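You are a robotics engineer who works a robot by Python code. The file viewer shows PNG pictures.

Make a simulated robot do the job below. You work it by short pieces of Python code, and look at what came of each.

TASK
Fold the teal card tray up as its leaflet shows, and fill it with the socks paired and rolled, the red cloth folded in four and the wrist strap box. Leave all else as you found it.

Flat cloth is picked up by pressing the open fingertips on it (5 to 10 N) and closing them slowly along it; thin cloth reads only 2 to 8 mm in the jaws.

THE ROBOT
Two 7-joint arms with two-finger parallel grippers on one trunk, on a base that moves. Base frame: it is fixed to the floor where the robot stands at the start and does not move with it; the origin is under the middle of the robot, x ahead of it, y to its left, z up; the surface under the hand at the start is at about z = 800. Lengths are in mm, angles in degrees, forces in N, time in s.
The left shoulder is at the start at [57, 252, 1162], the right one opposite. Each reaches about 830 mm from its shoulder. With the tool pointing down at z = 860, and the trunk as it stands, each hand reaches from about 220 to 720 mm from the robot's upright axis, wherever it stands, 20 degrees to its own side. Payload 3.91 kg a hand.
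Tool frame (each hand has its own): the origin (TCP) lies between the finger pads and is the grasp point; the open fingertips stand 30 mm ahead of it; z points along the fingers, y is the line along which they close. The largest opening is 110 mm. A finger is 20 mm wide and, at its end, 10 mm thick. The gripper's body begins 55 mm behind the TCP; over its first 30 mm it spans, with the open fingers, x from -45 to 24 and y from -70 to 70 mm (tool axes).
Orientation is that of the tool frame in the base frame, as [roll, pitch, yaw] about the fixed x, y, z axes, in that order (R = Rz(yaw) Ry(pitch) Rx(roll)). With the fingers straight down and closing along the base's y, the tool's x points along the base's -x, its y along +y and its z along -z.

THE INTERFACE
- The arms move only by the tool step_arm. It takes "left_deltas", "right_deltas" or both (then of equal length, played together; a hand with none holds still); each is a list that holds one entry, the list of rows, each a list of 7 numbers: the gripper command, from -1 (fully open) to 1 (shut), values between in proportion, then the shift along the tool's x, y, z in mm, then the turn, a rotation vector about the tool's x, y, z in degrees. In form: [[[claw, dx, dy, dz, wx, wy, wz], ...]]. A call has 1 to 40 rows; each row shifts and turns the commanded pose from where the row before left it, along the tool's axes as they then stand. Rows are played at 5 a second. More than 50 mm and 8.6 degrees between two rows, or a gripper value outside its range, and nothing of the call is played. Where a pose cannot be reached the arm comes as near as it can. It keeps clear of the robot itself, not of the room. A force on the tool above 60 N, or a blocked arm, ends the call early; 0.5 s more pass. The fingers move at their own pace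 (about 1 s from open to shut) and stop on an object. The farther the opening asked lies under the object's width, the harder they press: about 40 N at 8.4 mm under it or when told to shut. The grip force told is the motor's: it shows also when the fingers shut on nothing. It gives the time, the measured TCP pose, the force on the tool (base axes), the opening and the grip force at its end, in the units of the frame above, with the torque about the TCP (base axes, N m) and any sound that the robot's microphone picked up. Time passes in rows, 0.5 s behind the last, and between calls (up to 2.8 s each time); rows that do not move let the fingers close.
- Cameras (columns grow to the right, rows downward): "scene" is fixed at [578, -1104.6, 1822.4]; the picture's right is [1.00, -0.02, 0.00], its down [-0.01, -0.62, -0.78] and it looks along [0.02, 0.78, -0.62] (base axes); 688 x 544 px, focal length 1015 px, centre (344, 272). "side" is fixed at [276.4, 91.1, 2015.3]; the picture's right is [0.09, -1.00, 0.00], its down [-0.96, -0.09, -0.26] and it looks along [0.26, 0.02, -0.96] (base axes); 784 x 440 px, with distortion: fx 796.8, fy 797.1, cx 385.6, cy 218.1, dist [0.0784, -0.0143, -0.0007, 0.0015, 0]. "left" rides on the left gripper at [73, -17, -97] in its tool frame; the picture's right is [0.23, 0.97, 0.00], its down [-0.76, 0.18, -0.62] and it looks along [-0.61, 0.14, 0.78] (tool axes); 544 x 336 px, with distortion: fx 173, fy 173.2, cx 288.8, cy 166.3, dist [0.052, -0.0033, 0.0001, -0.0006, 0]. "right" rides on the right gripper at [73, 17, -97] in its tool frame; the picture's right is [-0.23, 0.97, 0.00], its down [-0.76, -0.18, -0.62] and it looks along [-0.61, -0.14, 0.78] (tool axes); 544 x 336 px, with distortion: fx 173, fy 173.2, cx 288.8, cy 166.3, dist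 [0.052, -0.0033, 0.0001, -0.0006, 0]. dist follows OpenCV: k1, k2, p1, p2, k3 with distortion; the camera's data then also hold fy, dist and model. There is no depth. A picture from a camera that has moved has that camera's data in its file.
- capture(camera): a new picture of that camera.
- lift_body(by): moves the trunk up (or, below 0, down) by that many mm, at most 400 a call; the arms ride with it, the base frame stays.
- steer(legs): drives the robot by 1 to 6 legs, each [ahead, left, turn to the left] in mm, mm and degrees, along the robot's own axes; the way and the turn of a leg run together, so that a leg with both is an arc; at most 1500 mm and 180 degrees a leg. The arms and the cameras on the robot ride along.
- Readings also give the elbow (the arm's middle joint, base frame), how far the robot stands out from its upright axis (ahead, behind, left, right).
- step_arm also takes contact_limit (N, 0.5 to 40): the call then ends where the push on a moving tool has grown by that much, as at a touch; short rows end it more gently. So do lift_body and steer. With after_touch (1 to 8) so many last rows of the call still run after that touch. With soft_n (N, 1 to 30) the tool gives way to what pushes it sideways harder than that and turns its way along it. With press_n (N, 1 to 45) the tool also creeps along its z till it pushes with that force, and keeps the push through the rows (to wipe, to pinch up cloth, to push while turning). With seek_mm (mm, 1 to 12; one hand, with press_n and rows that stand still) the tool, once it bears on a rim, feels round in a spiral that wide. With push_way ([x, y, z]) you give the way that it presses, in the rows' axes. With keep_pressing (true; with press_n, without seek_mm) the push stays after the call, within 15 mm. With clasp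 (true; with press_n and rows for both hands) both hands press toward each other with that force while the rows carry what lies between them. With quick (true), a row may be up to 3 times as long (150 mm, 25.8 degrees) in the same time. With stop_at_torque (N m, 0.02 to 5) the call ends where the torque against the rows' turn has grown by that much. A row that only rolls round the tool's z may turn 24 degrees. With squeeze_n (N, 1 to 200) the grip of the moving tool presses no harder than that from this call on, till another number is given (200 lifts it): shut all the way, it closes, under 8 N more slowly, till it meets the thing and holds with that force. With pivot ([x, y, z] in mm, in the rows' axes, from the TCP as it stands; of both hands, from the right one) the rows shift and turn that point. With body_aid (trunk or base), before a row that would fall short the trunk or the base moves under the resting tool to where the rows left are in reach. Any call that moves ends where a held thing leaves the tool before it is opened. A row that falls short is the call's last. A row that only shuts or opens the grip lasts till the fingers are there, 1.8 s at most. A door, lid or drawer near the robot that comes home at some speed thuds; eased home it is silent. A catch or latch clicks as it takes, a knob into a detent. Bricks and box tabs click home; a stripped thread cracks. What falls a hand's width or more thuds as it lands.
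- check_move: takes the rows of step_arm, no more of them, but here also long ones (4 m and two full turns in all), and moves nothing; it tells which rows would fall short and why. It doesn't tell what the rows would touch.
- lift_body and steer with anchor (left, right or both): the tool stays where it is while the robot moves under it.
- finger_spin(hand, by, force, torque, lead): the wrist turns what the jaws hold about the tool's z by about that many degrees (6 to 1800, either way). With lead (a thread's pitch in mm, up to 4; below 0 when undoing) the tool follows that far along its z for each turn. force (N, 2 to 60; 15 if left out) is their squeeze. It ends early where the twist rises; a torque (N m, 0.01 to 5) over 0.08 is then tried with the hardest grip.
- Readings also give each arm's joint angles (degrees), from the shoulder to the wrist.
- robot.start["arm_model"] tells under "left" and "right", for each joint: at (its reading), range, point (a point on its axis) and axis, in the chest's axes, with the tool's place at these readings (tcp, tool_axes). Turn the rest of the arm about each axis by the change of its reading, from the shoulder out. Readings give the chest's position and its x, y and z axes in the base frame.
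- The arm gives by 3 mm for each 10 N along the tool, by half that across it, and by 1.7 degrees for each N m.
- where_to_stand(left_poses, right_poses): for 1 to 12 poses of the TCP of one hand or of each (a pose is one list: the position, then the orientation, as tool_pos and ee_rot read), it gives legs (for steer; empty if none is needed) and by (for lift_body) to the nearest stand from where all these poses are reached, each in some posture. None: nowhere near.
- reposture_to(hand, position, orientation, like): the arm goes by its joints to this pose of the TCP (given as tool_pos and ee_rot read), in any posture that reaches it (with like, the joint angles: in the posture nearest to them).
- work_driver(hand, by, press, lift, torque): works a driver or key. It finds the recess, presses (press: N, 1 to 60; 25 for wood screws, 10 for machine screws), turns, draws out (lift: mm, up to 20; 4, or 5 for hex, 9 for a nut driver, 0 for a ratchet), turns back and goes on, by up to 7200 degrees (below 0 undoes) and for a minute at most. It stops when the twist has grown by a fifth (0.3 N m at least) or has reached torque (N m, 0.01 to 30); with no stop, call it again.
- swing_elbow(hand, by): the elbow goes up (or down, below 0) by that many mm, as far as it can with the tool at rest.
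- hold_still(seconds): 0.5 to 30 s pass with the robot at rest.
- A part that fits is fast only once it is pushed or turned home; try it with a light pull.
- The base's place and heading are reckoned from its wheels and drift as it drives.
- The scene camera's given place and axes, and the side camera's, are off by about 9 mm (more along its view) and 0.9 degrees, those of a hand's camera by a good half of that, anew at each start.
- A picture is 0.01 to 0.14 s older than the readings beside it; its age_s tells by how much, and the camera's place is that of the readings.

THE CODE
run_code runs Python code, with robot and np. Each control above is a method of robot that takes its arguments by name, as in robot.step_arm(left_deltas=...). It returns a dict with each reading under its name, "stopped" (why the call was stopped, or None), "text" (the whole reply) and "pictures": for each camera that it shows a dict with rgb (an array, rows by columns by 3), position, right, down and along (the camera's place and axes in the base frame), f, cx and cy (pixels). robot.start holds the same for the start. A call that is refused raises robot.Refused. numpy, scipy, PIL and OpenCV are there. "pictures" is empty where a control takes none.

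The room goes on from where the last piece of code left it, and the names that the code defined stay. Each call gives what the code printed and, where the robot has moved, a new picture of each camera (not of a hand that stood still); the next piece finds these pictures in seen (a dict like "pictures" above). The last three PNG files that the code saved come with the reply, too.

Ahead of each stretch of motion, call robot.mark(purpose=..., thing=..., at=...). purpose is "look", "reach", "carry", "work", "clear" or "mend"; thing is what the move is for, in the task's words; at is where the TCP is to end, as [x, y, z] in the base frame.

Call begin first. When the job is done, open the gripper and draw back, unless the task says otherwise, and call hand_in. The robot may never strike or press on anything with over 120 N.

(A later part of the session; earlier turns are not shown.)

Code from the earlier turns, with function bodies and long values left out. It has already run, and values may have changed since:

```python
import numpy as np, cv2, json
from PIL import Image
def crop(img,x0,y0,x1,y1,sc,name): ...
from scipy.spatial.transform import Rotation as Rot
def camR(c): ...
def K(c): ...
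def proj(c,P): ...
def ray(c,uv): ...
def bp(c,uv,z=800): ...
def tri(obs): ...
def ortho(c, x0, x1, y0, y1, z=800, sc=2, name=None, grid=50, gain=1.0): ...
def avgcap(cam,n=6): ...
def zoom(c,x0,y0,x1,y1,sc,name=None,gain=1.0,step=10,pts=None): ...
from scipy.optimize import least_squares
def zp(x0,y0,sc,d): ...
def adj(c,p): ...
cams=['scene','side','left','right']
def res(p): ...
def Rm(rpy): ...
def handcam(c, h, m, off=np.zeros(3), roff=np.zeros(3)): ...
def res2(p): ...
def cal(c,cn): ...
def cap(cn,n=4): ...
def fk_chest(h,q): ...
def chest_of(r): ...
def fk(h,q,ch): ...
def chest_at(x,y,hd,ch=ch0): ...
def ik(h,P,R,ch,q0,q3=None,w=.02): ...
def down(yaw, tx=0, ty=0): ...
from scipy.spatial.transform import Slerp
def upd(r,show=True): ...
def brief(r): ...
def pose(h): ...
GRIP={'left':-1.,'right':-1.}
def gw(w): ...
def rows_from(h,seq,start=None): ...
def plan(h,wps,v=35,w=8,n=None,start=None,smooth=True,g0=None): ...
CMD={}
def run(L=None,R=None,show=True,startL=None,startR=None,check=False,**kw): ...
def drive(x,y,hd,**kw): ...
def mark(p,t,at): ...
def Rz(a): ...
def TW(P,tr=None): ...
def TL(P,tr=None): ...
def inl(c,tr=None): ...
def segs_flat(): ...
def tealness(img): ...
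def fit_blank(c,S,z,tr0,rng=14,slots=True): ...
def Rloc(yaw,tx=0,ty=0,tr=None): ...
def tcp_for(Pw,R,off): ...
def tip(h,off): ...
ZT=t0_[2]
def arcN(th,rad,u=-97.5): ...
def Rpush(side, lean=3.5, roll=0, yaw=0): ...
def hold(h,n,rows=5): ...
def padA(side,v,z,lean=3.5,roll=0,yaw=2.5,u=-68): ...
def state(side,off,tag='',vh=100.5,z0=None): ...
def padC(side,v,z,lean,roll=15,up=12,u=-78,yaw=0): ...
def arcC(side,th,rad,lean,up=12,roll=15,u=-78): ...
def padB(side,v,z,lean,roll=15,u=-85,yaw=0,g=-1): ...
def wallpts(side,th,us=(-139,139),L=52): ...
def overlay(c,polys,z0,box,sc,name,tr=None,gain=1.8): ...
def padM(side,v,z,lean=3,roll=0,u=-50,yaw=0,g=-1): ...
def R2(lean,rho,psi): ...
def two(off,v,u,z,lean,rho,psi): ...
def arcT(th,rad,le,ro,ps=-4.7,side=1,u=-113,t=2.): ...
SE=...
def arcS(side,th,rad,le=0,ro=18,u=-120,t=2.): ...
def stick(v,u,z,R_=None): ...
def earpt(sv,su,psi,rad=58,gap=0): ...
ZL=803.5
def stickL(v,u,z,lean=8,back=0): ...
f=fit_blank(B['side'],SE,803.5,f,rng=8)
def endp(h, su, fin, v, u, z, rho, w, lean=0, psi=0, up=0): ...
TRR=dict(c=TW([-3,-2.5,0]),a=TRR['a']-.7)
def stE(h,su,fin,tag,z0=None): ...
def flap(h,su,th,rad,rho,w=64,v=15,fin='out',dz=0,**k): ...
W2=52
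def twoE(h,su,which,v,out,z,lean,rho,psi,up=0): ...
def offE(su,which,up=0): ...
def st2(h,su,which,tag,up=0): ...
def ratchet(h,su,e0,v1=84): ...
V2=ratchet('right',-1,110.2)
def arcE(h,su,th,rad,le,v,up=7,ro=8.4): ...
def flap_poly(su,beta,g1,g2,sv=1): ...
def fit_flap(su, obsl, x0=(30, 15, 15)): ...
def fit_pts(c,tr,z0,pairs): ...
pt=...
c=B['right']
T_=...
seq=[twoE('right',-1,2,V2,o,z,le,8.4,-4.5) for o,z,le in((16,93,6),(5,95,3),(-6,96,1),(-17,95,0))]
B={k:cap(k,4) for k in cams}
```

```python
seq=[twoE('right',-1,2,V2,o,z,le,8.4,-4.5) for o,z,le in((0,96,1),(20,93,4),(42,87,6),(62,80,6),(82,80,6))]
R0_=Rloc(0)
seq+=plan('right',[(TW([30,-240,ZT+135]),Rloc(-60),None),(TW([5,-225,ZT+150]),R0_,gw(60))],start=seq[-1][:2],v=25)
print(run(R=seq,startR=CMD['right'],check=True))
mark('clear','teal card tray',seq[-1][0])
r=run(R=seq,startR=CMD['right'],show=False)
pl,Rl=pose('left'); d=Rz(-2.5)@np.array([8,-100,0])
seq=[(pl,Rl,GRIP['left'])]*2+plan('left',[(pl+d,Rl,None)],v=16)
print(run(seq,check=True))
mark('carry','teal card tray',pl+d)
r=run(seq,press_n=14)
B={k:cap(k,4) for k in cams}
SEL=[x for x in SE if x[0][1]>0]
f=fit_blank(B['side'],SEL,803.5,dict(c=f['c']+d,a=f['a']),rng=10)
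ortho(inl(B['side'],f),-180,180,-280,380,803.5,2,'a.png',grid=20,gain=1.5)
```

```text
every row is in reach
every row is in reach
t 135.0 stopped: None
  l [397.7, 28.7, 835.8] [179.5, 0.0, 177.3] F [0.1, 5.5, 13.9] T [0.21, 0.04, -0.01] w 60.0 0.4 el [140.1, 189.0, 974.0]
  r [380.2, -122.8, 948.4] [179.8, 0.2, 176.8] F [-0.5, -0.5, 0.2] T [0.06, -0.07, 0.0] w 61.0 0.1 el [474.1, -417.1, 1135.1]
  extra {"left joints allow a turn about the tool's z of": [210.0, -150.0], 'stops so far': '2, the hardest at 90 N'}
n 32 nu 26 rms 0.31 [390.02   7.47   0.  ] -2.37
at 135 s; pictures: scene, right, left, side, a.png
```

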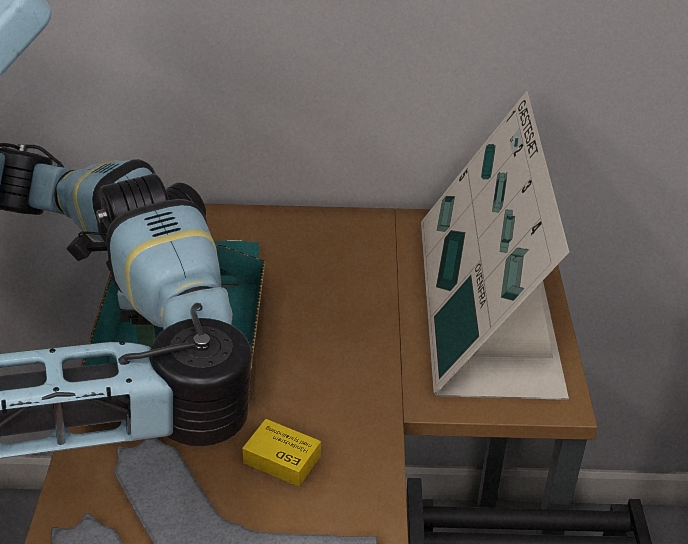

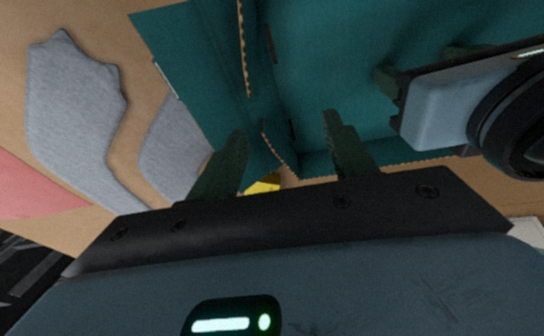

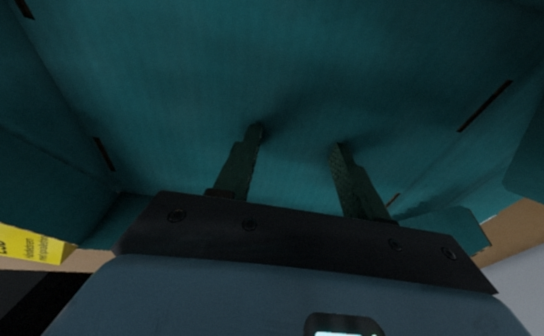

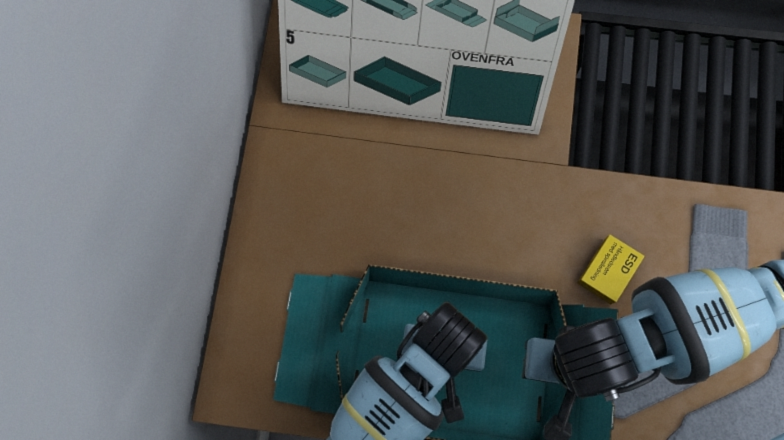

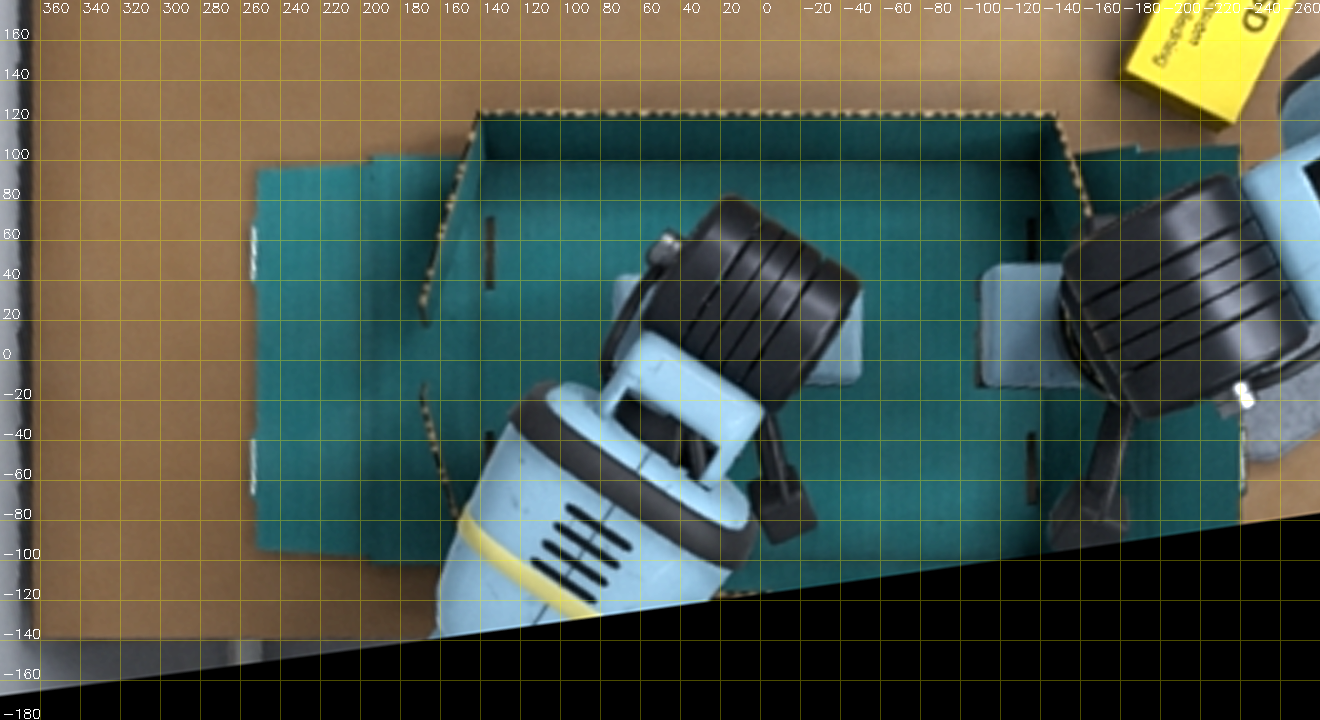

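```python
TRR=dict(c=f['c']+[5,-1,0],a=f['a']); TRL=dict(c=f['c']+[3.5,2.5,0],a=f['a']); TR=TRR
pl,Rl=pose('left')
mark('reach','teal card tray',twoE('left',1,1,83,116,3,-1,-1,3.5)[0])
r=run(plan('left',[(pl+[0,0,22],Rl,None),(pl+[0,20,52],Rl,None)],v=30),show=False)
L=plan('left',[(TW([20,120,ZL+108],TRL),Rloc(25,0,0,TRL),gw(W2)),(TW([45,230,ZL+103],TRL),Rloc(70,0,0,TRL),None),twoE('left',1,1,83,120,35,-1,-1,3.5),twoE('left',1,1,83,116,3,-1,-1,3.5)],v=32)
Rr=plan('right',[(TW([0,-60,ZT+140]),Rloc(0),gw(60)),(TW([0,-30,ZT+90]),Rloc(0),None),(TW([0,-28,ZT+35.5]),Rloc(0),None)],n=len(L))
print(len(L),run(L,Rr,check=True))
r=run(L,Rr); CMD['left']=pose('left')
mark('work','teal card tray',pose('right')[0])
r=hold('right',22,5); st2('left',1,1,'hover')
c=cap('left'); ortho(inl(c,TRL),-60,140,150,330,ZL+3,5,'a.png',grid=10,gain=1.5)
```

```text
12 every row is in reach
t 139.3 stopped: None
  l [460.5, 277.9, 836.7] [178.7, 0.8, -96.1] F [0.5, 0.7, -0.5] T [-0.1, 0.06, 0.0] w 52.0 0.1 el [161.2, 218.1, 1041.9]
  r [392.4, -22.1, 833.9] [-179.5, -0.2, 177.8] F [-0.1, -0.2, 0.3] T [0.02, -0.01, 0.0] w 61.0 0.0 el [427.0, -323.1, 1078.0]
  extra {"left joints allow a turn about the tool's z of": [250.0, -100.0], "right joints allow a turn about the tool's z of": [270.0, -90.0], 'stops so far': '2, the hardest at 90 N'}
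t 140.5 stopped: None
  l [459.7, 276.8, 836.8] [178.7, 0.8, -96.1] F [0.6, 0.6, -0.5] T [-0.08, 0.08, 0.0] w 52.0 0.0 el [161.2, 218.1, 1041.9]
  r [392.7, -22.1, 830.9] [-179.8, 0.1, 177.8] F [1.4, -4.7, 22.9] T [-0.12, -0.06, 0.03] w 60.5 0.0 el [426.1, -321.9, 1075.9]
  extra {'left_mean force': [0.54, 0.57, -0.51], 'right_mean force': [0.89, -3.03, 15.43], 'right_still pressing with': 22, "right joints allow a turn about the tool's z of": [270.0, -90.0], 'stops so far': '2, the hardest at 90 N'}
hover: [[82.7, 115.4, 2.5], [24.8, 119.2, 3.8]] th 1.2 r 115.5 | push-in 0.6 lift 0.5 fv 0.6 N 0.6 Ft 0.5 None [1.4, -4.7, 22.9]
at 141 s; pictures: scene, right, left, side, a.png
```

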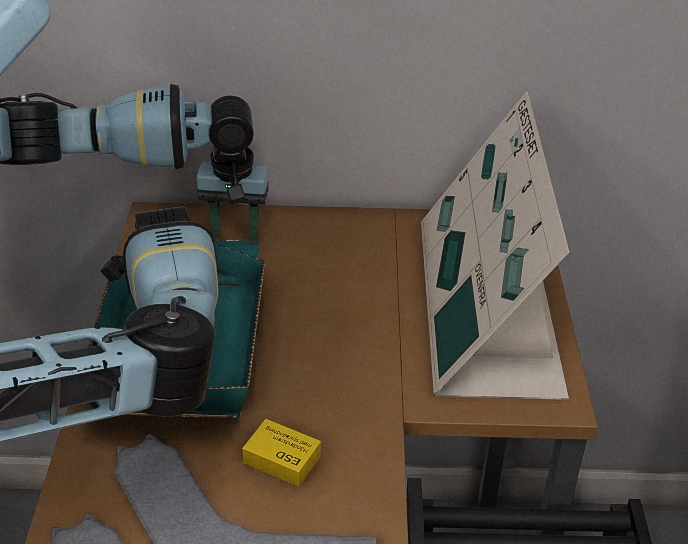

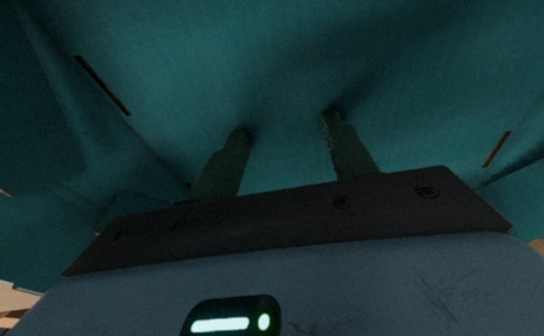

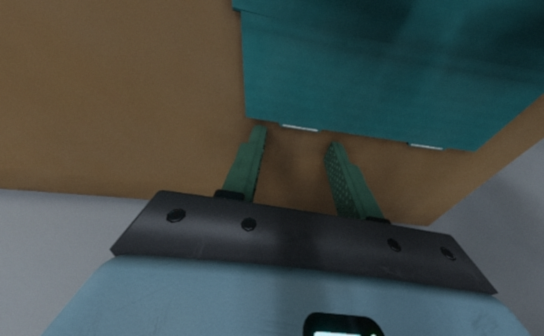

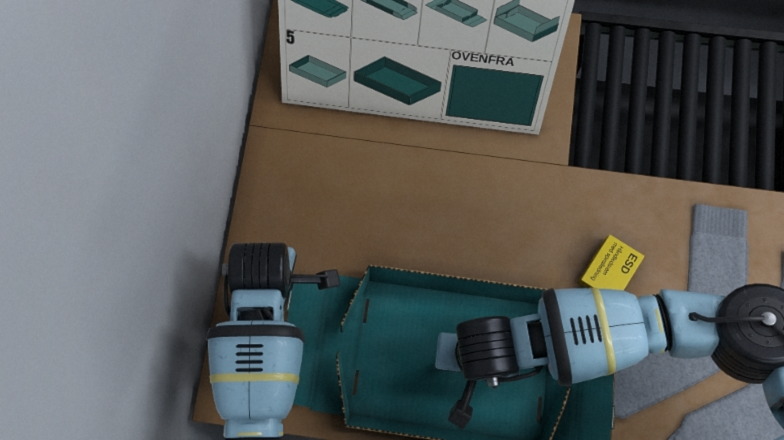

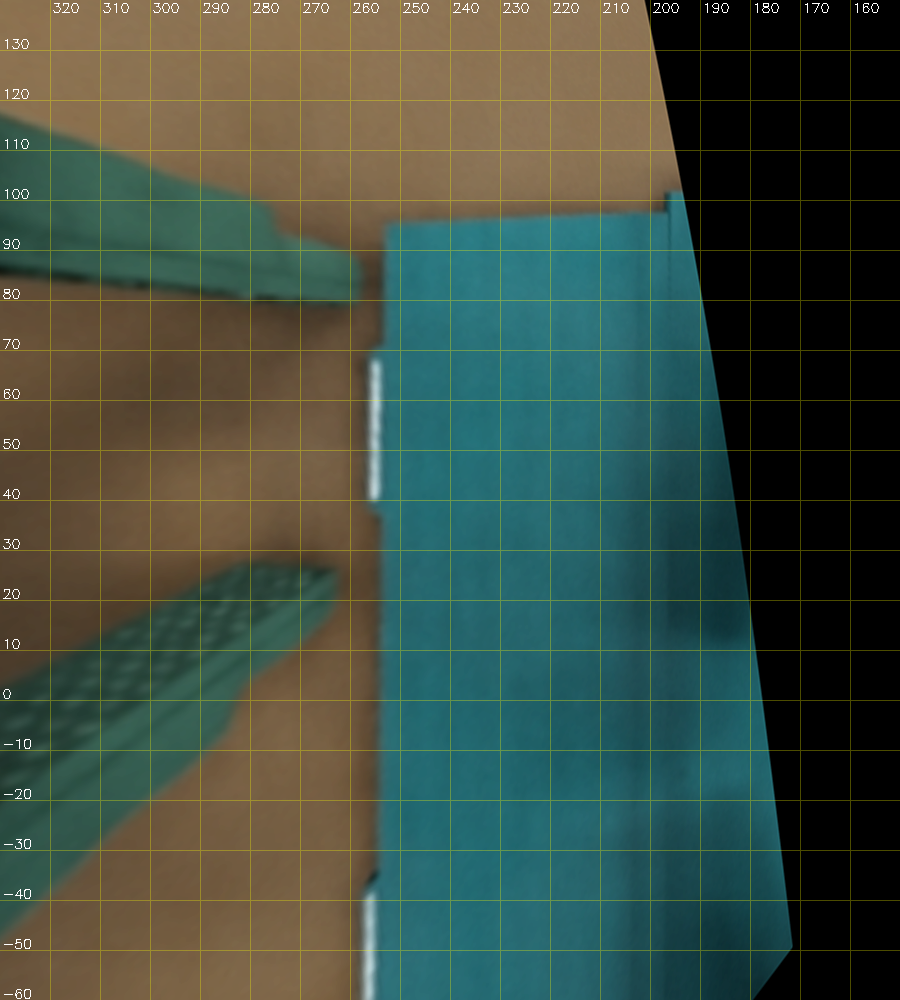

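```python
V2L=ratchet('left',1,110.9,83.5)
if V2L:
    seq=[arcE('left',1,t,rd+.7,le,V2L) for t,rd,le in((8,105,4),(13,104.7,7),(19,104.2,9),(25,103.7,11),(32,103,13))]
    mark('work','teal card tray',seq[-1][0])
    r=run(L=seq,startL=CMD['left'],show=False); N,Ft,d,hz=st2('left',1,2,'32',7)
    if N>2.5 and not r['stopped']:
        seq=[arcE('left',1,t,rd+.7,le,V2L) for t,rd,le in((39,102,15),(46,101,17),(53,100.5,17),(60,100,15),(67,100,12),(74,100,9))]
        r=run(L=seq,startL=CMD['left'],show=False); st2('left',1,2,'74',0)
B={k:cap(k,4) for k in cams}
zoom(B['left'],94,0,544,220,3,'a.png',2)
zoom(B['side'],250,240,430,440,4.5,'b.png',2)
```

```text
push: [[83.0, 110.3, 0.7], [25.1, 113.1, 1.9]] th 0.4 r 110.3 | push-in 7.4 lift -5.6 fv 0.4 N 7.5 Ft -5.6 None [1.8, -5.6, 22.9]
lift: [[83.2, 109.7, 10.0], [25.9, 112.7, 1.6]] th 5.2 r 110.2 | push-in 7.2 lift 0.4 fv 2.9 N 7.2 Ft 1.1 None [0.9, -6.3, 22.5]
handover: [[82.7, 114.7, 11.2], [24.5, 109.9, 9.5]] th 4.9 r 110.3 | push-in 8.0 lift 0.2 fv 0.9 N 8.0 Ft 0.9 None [1.4, -6.5, 22.0]
32: [[82.4, 96.1, 57.1], [24.1, 91.3, 56.6]] th 31.8 r 107.4 | push-in 6.6 lift -1.1 fv -0.1 N 6.2 Ft 2.5 None [1.5, -5.8, 21.7]
74: [[83.5, 32.7, 98.6], [26.3, 26.9, 90.8]] th 73.5 r 94.7 | push-in 2.5 lift -0.0 fv -0.4 N 0.7 Ft 2.4 None [1.0, -4.6, 21.9]
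at 147 s; pictures: scene, left, side, a.png, b.png
```

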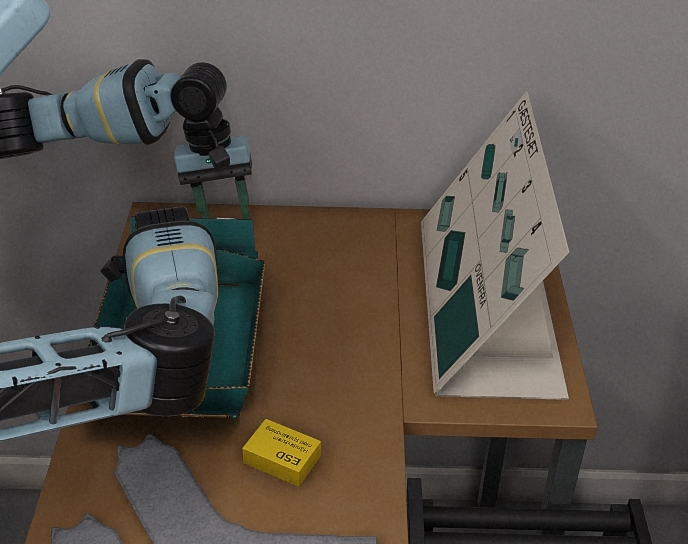

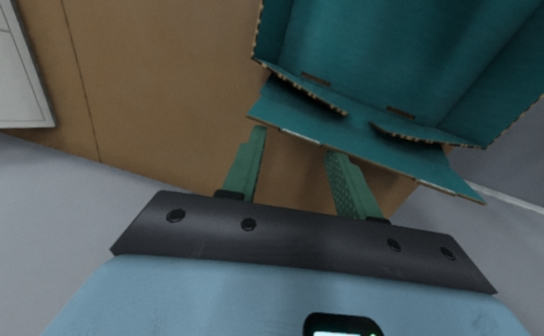

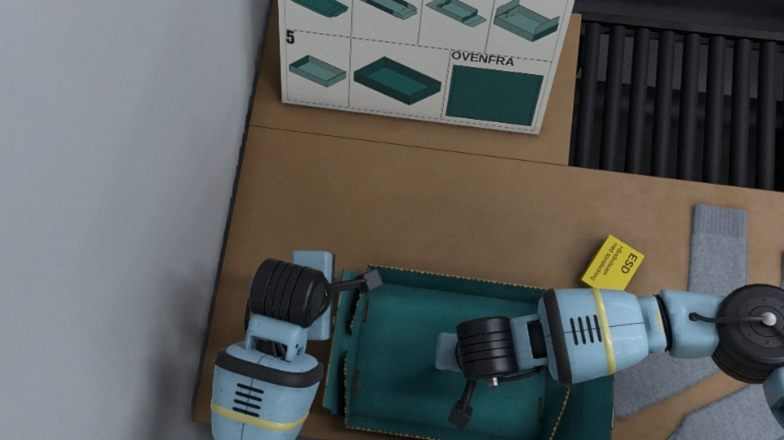

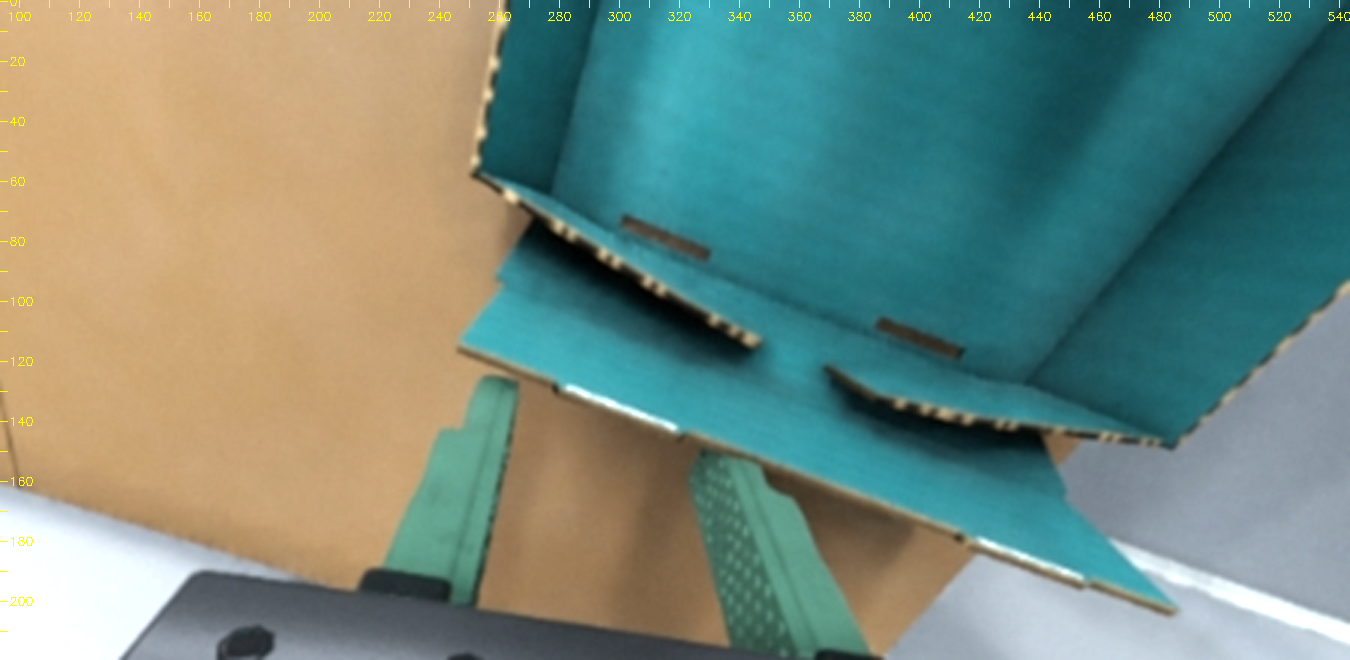

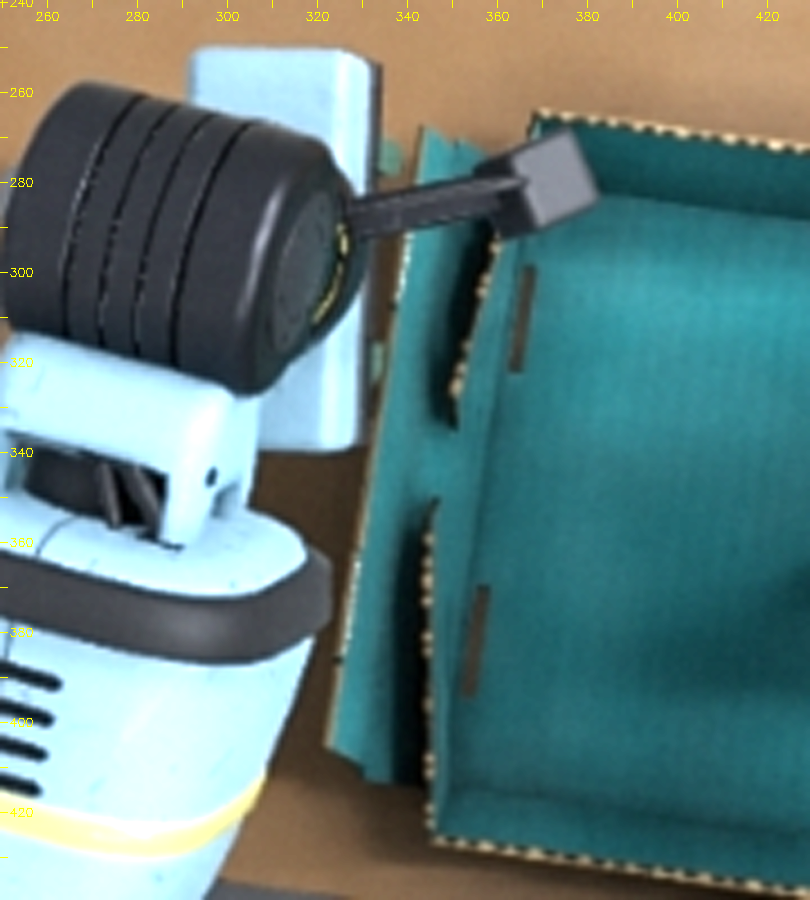

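```python
pt=zp(94,0,3,dict(a=(961,355),b=(877,323),c=(709,255),d=(621,219)))
TRL=fit_pts(B['left'],TRL,ZL+3,[((-71.3,135.4),pt['a']),((-35.2,135.4),pt['b']),((35.2,135.4),pt['c']),((71.3,135.4),pt['d'])])
def lead(h,su,R_,w,v,out,z):
    tr=TRR if h=='right' else TRL; z0=ZT if h=='right' else ZL
    pts=np.array([[x,s_*y,zz] for x in(-10,10) for s_ in(1,-1) for y,zz in((w/2,30),(w/2+7,30),(w/2+10,26))])@(Rz(-tr['a'])@R_).T
    return (TW([v,su*(142.5+out-(su*pts[:,1]).min()),z0+z-pts[:,2].min()],tr),R_,gw(w))
pc,Rc=CMD['left']; Rend=Rloc(0,0,0,TRL); sl=Slerp([0,1],Rot.from_matrix([Rc,Rend])); v0=TL(pc,TRL)[0]
n=13; seq=[]
for i in range(1,n+1):
    t=i/n; seq.append(lead('left',1,sl(t).as_matrix(),W2,v0*(1-t),np.interp(t,[0,.5,1],[26,-2,-14]),np.interp(t,[0,.4,1],[89,91,92])))
print(run(seq,startL=CMD['left'],check=True))
mark('work','teal card tray',seq[-1][0])
r=run(seq,startL=CMD['left'],show=False); stE('left',1,'in','turned')
B={k:cap(k,4) for k in cams}
zoom(B['left'],94,0,544,220,3,'a.png',2)
zoom(B['right'],300,0,544,336,3,'b.png',2.5)
zoom(B['scene'],80,170,300,320,5,'c.png',2)
```

```text
shift [-1.89  0.41 -0.76  0.65] res [-0.   0.  -0.2 -0.2  0.2  0.2  0.  -0.1  0.2]
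every row is in reach
turned: v 0.5 out -4.6 z 92.9 th 92.9 r 93.0 | push-in 2.3 lift -1.5 fv 2.4 N 1.4 Ft 2.4 w 51.8 g 0.1 None other [1.0, -4.0, 21.5] []
at 150 s; pictures: scene, left, side, a.png, b.png, c.png
```

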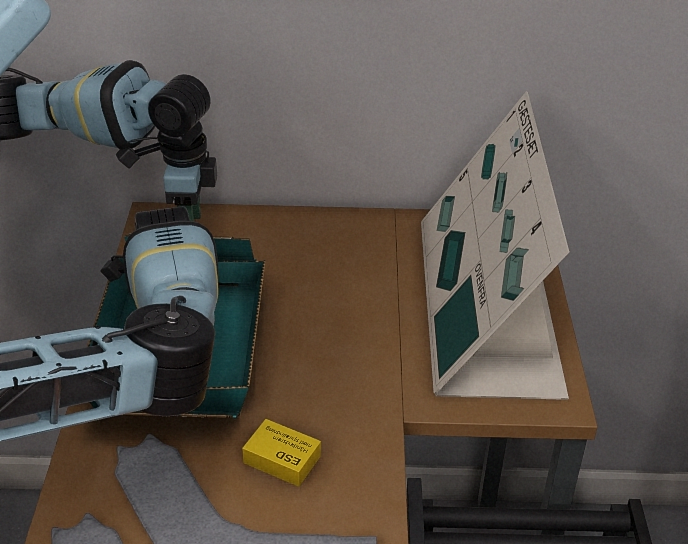

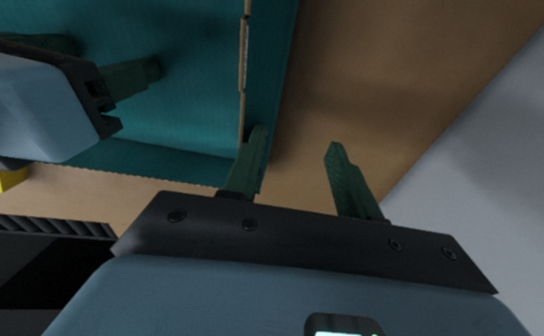

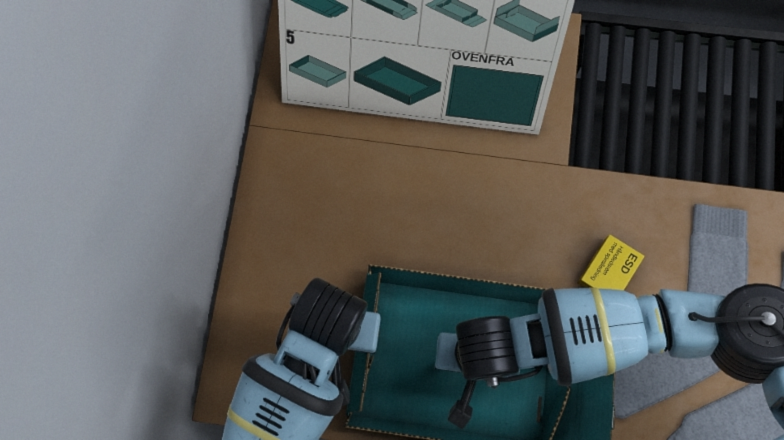

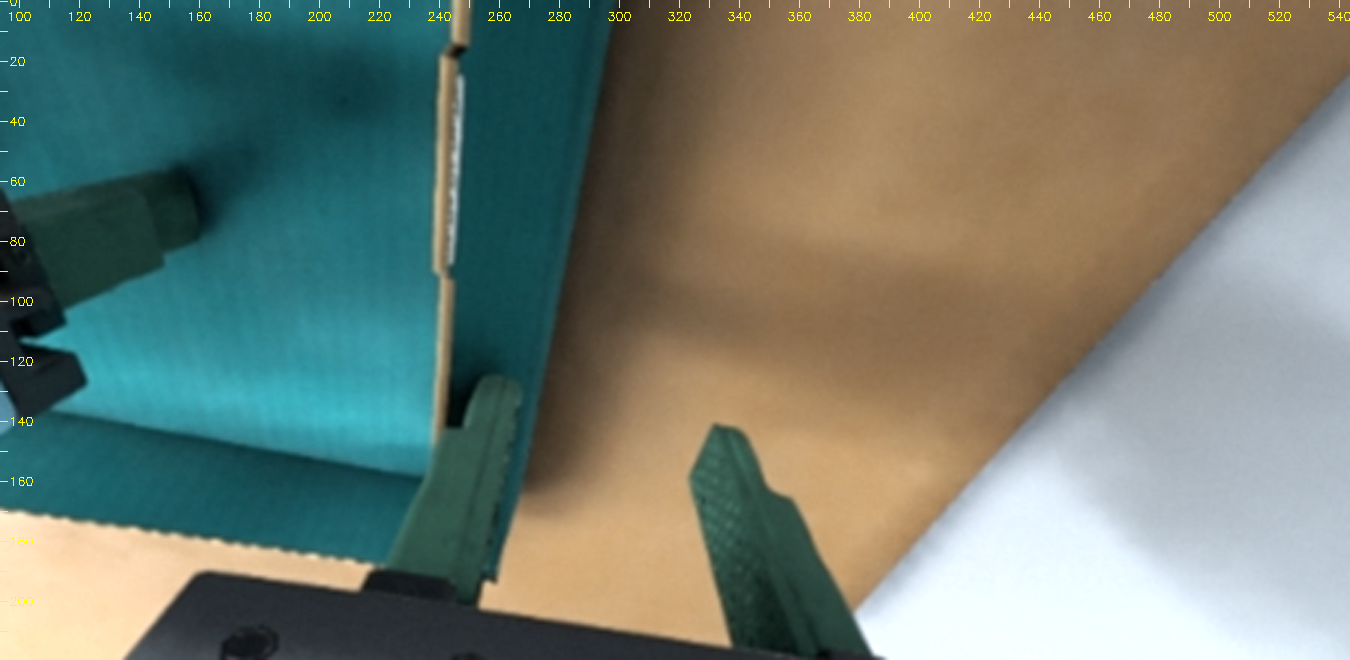

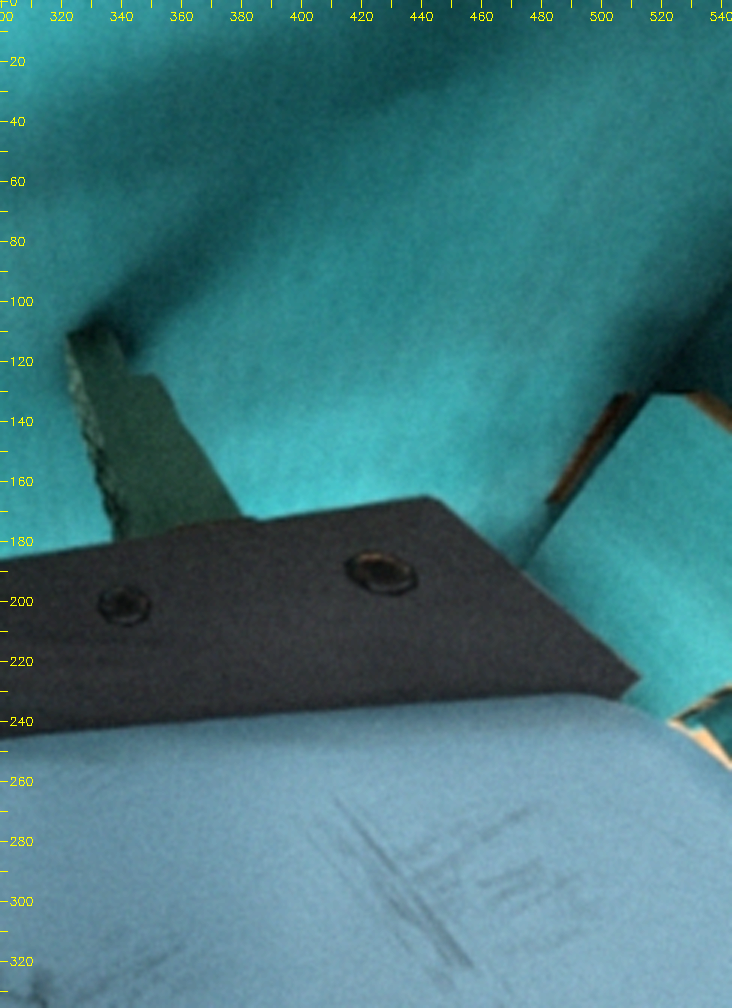

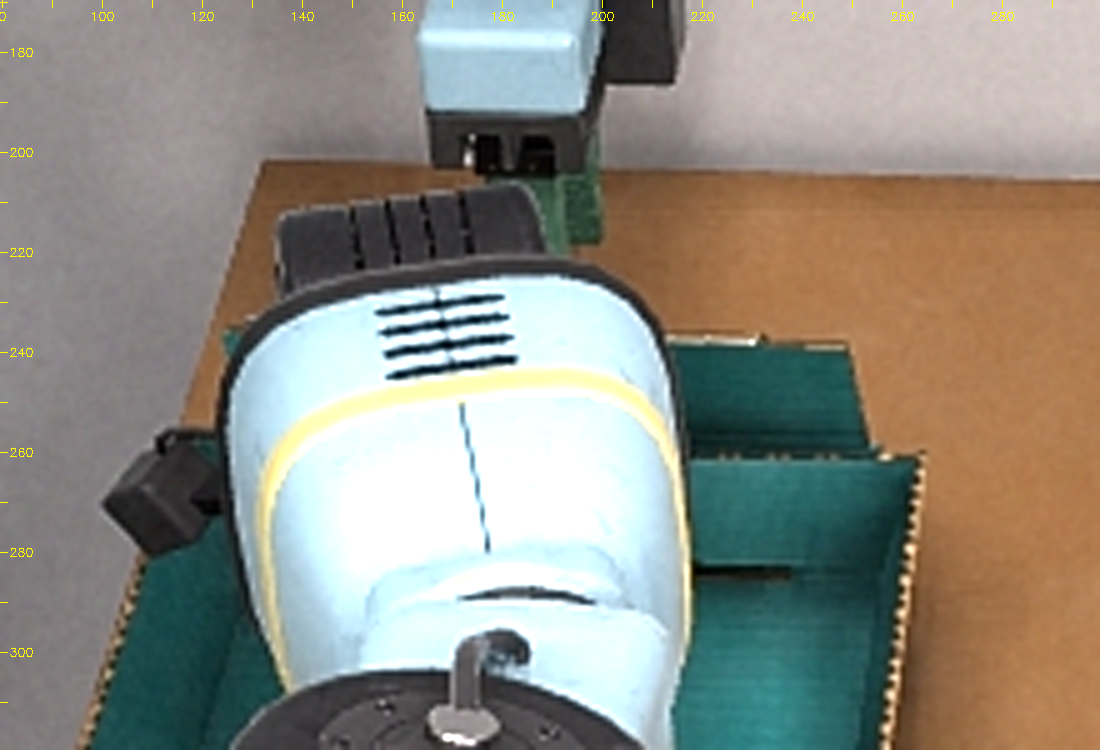

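```python
def roll(h,su,g,rad=38,w=W2,lag=0,v=0,zh=55.,oo=0,rho=0):
    a=np.radians(g); h2=np.array([oo-7*np.sin(a/2),zh+7*np.cos(a/2)]); e=np.array([-np.sin(a),np.cos(a)]); n=np.array([np.cos(a),np.sin(a)])
    c=h2+rad*e+(6.5-lag)*n; z0=ZT if h=='right' else ZL
    return endp(h,su,'in',v,su*(142.5+c[0]+5),z0+c[1]-5,rho,w), c[0]+5, c[1]-5
for g in(20,40,60,80,90,100,110,125,140,155,170,180): print(g,np.round(roll('left',1,g)[1:],1))
seq=[roll('left',1,g,lag=2)[0] for g in(32,42,52,62)]
mark('work','teal card tray',seq[-1][0])
r=run(seq,startL=CMD['left'],show=False); stE('left',1,'in','62')
def looks():
    global B
    B={k:cap(k,4) for k in cams}
    a=zoom(B['left'],94,0,444,220,3,None,2); b=zoom(B['right'],440,60,544,280,3,None,2.5)
    Image.fromarray(np.hstack([a,b])).save('a.png')
    a=zoom(B['scene'],190,220,290,320,6,None,2); b=zoom(B['side'],320,250,440,440,3.158,None,2)
    Image.fromarray(np.hstack([a[:600],b[:600]])).save('b.png')
looks()
```

```text
20 [-3.1 94.8]
40 [-16.8  89.9]
60 [-28.2  80.7]
80 [-35.8  68.4]
90 [-37.9  61.4]
100 [-38.9  54.3]
110 [-38.7  47.1]
125 [-36.1  36.8]
140 [-31.   27.5]
155 [-23.8  19.8]
170 [-15.   14.3]
180 [-8.5 12. ]
62: v 0.7 out -30.3 z 79.3 th 110.9 r 84.9 | push-in 3.4 lift -3.2 fv 2.4 N 1.8 Ft 4.4 w 51.5 g 0.0 None other [0.9, -4.0, 21.6] []
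at 151 s; pictures: scene, left, side, a.png, b.png
```

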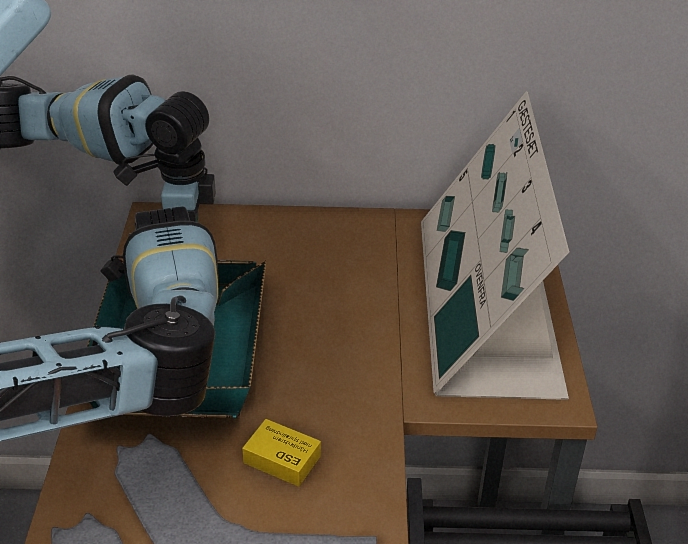

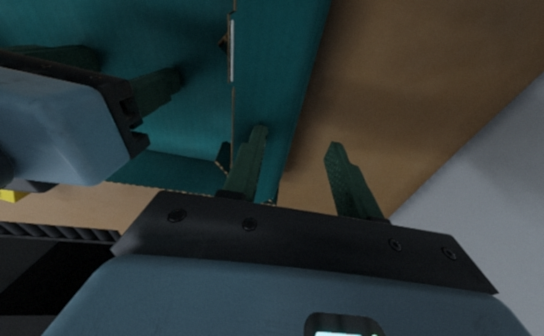

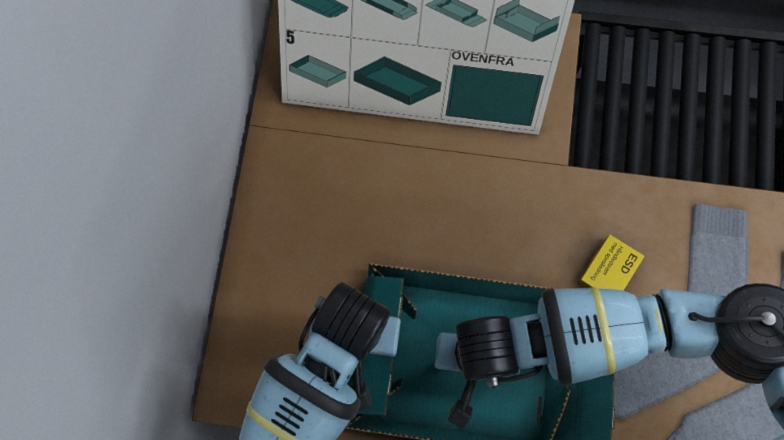

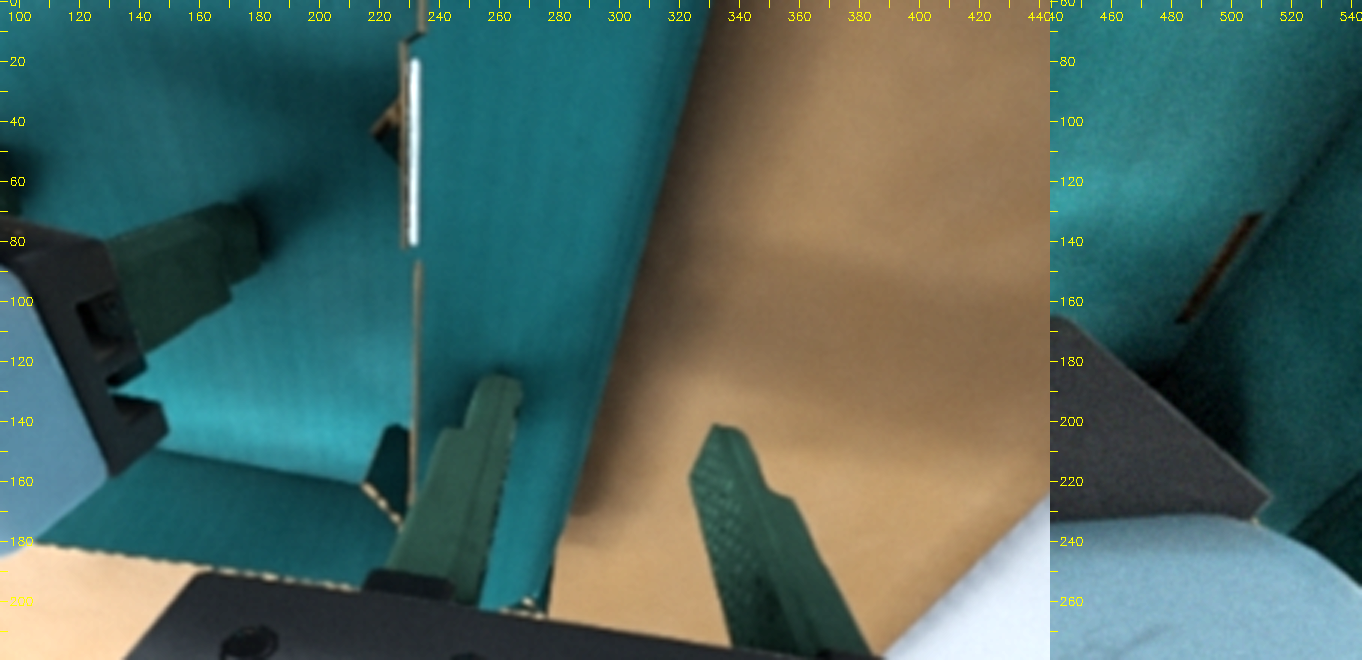

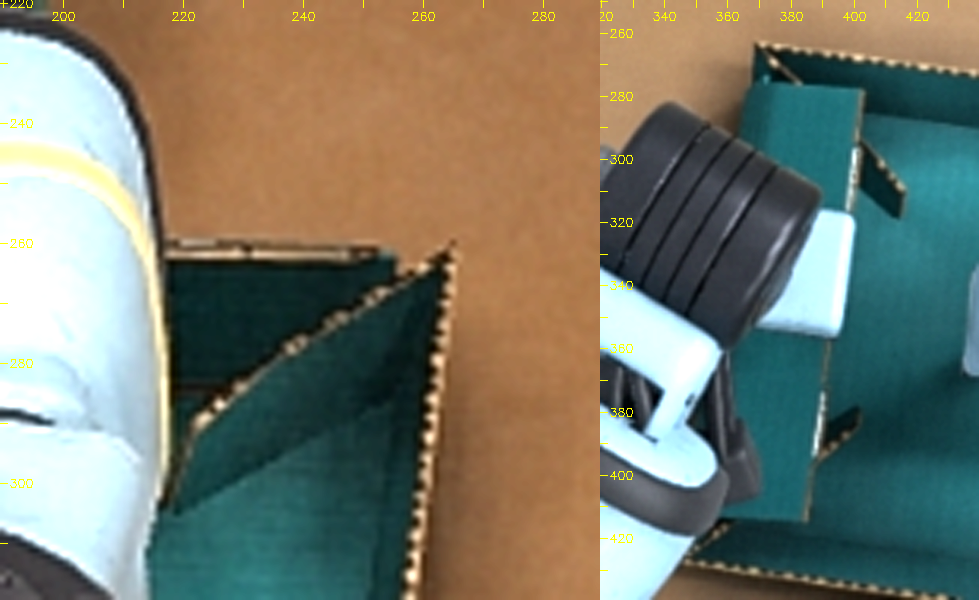

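```python
zoom(B['side'],335,255,425,430,7,'a.png',2.2)
zoom(B['left'],190,100,330,220,8,'b.png',2.2)
pt=zp(320,250,3.158,dict(ff=(262,91),fn=(207,521)))
p2=zp(190,220,6,dict(ff=(394,259)))
Pf,e=tri([(B['side'],pt['ff']),(B['scene'],p2['ff'])]); print(TL(Pf,f),e)
x=fit_flap(1,[(B['side'],f,802.5,1,6,pt['ff']),(B['side'],f,802.5,-1,6,pt['fn']),(B['scene'],f,802.5,1,6,p2['ff'])],(95,25,25))
```

```text
[100.63  86.67 884.22] [np.float64(6.062233389307594), np.float64(6.062233389307565)]
beta,g1,g2 [102.69  22.24  22.24] res [-0.2 -0.1 -0.7 -0.5 -8.   0.5 -0. ]
at 151 s; pictures: a.png, b.png
```

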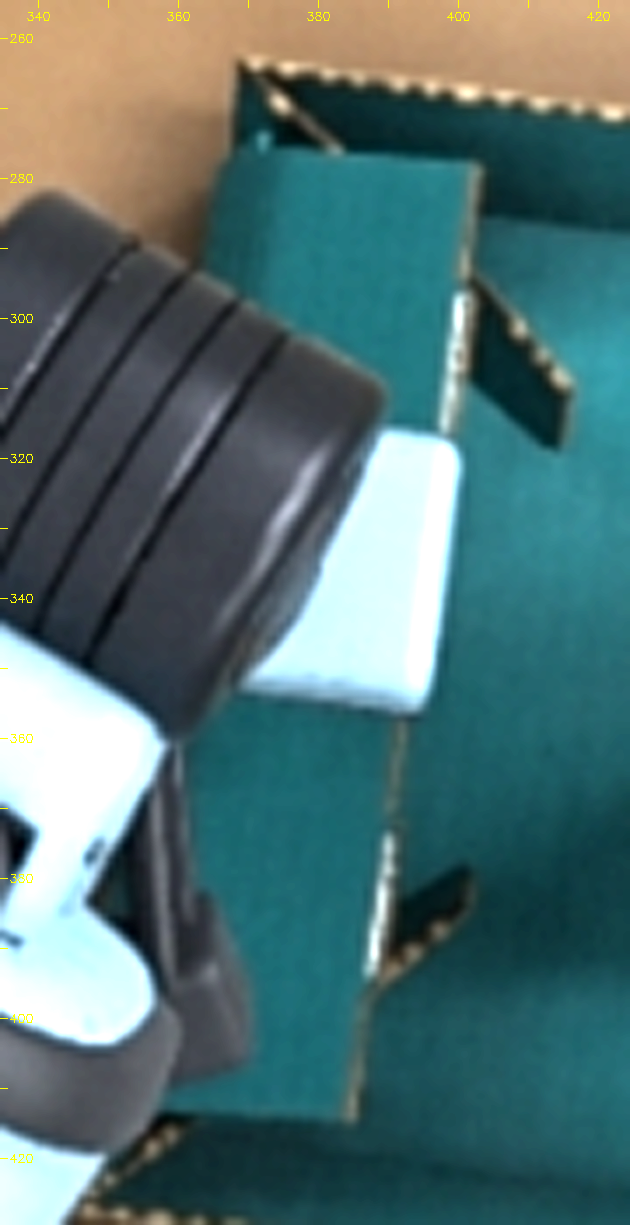

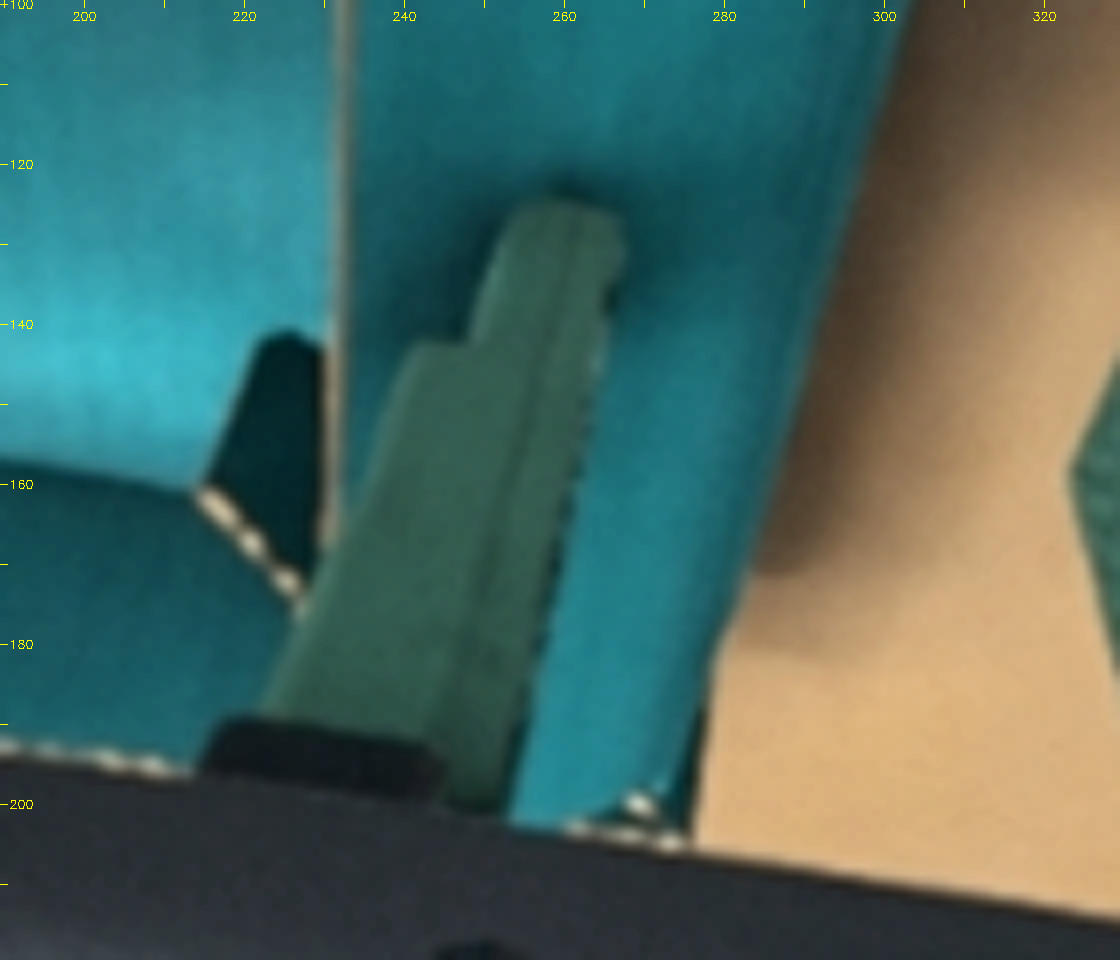

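```python
def fourbar(h,su,beta,ab,rad,w=W2,lag=2.5,v=0,du=0):
    b=np.radians(beta); a=np.radians(ab); h1=np.array([52.5*np.cos(b),2.5+52.5*np.sin(b)]); m=(a+b-np.pi/2)/2
    h2=h1+7*np.array([-np.sin(m),np.cos(m)]); c=h2+rad*np.array([-np.sin(a),np.cos(a)])+(6.5-lag)*np.array([np.cos(a),np.sin(a)])
    z0=ZT if h=='right' else ZL
    return endp(h,su,'in',v,su*(142.5+c[0]+5+du),z0+c[1]-5,0,w)
seq=[fourbar('left',1,b,a,30,du=d) for b,a,d in((102,67,0),(101,76,0),(99,83,1),(94,84,1.5),(89,84,2),(85,84,2))]
mark('work','teal card tray',seq[-1][0])
r=run(seq,startL=CMD['left'],show=False); stE('left',1,'in','drawn')
looks()
```

```text
drawn: v 0.6 out -26.3 z 65.7 th 111.8 r 70.8 | push-in -1.8 lift -6.7 fv 2.0 N 6.9 Ft 0.8 w 52.2 g 1.3 None other [1.8, -2.8, 21.0] []
at 153 s; pictures: scene, left, side, a.png, b.png
```

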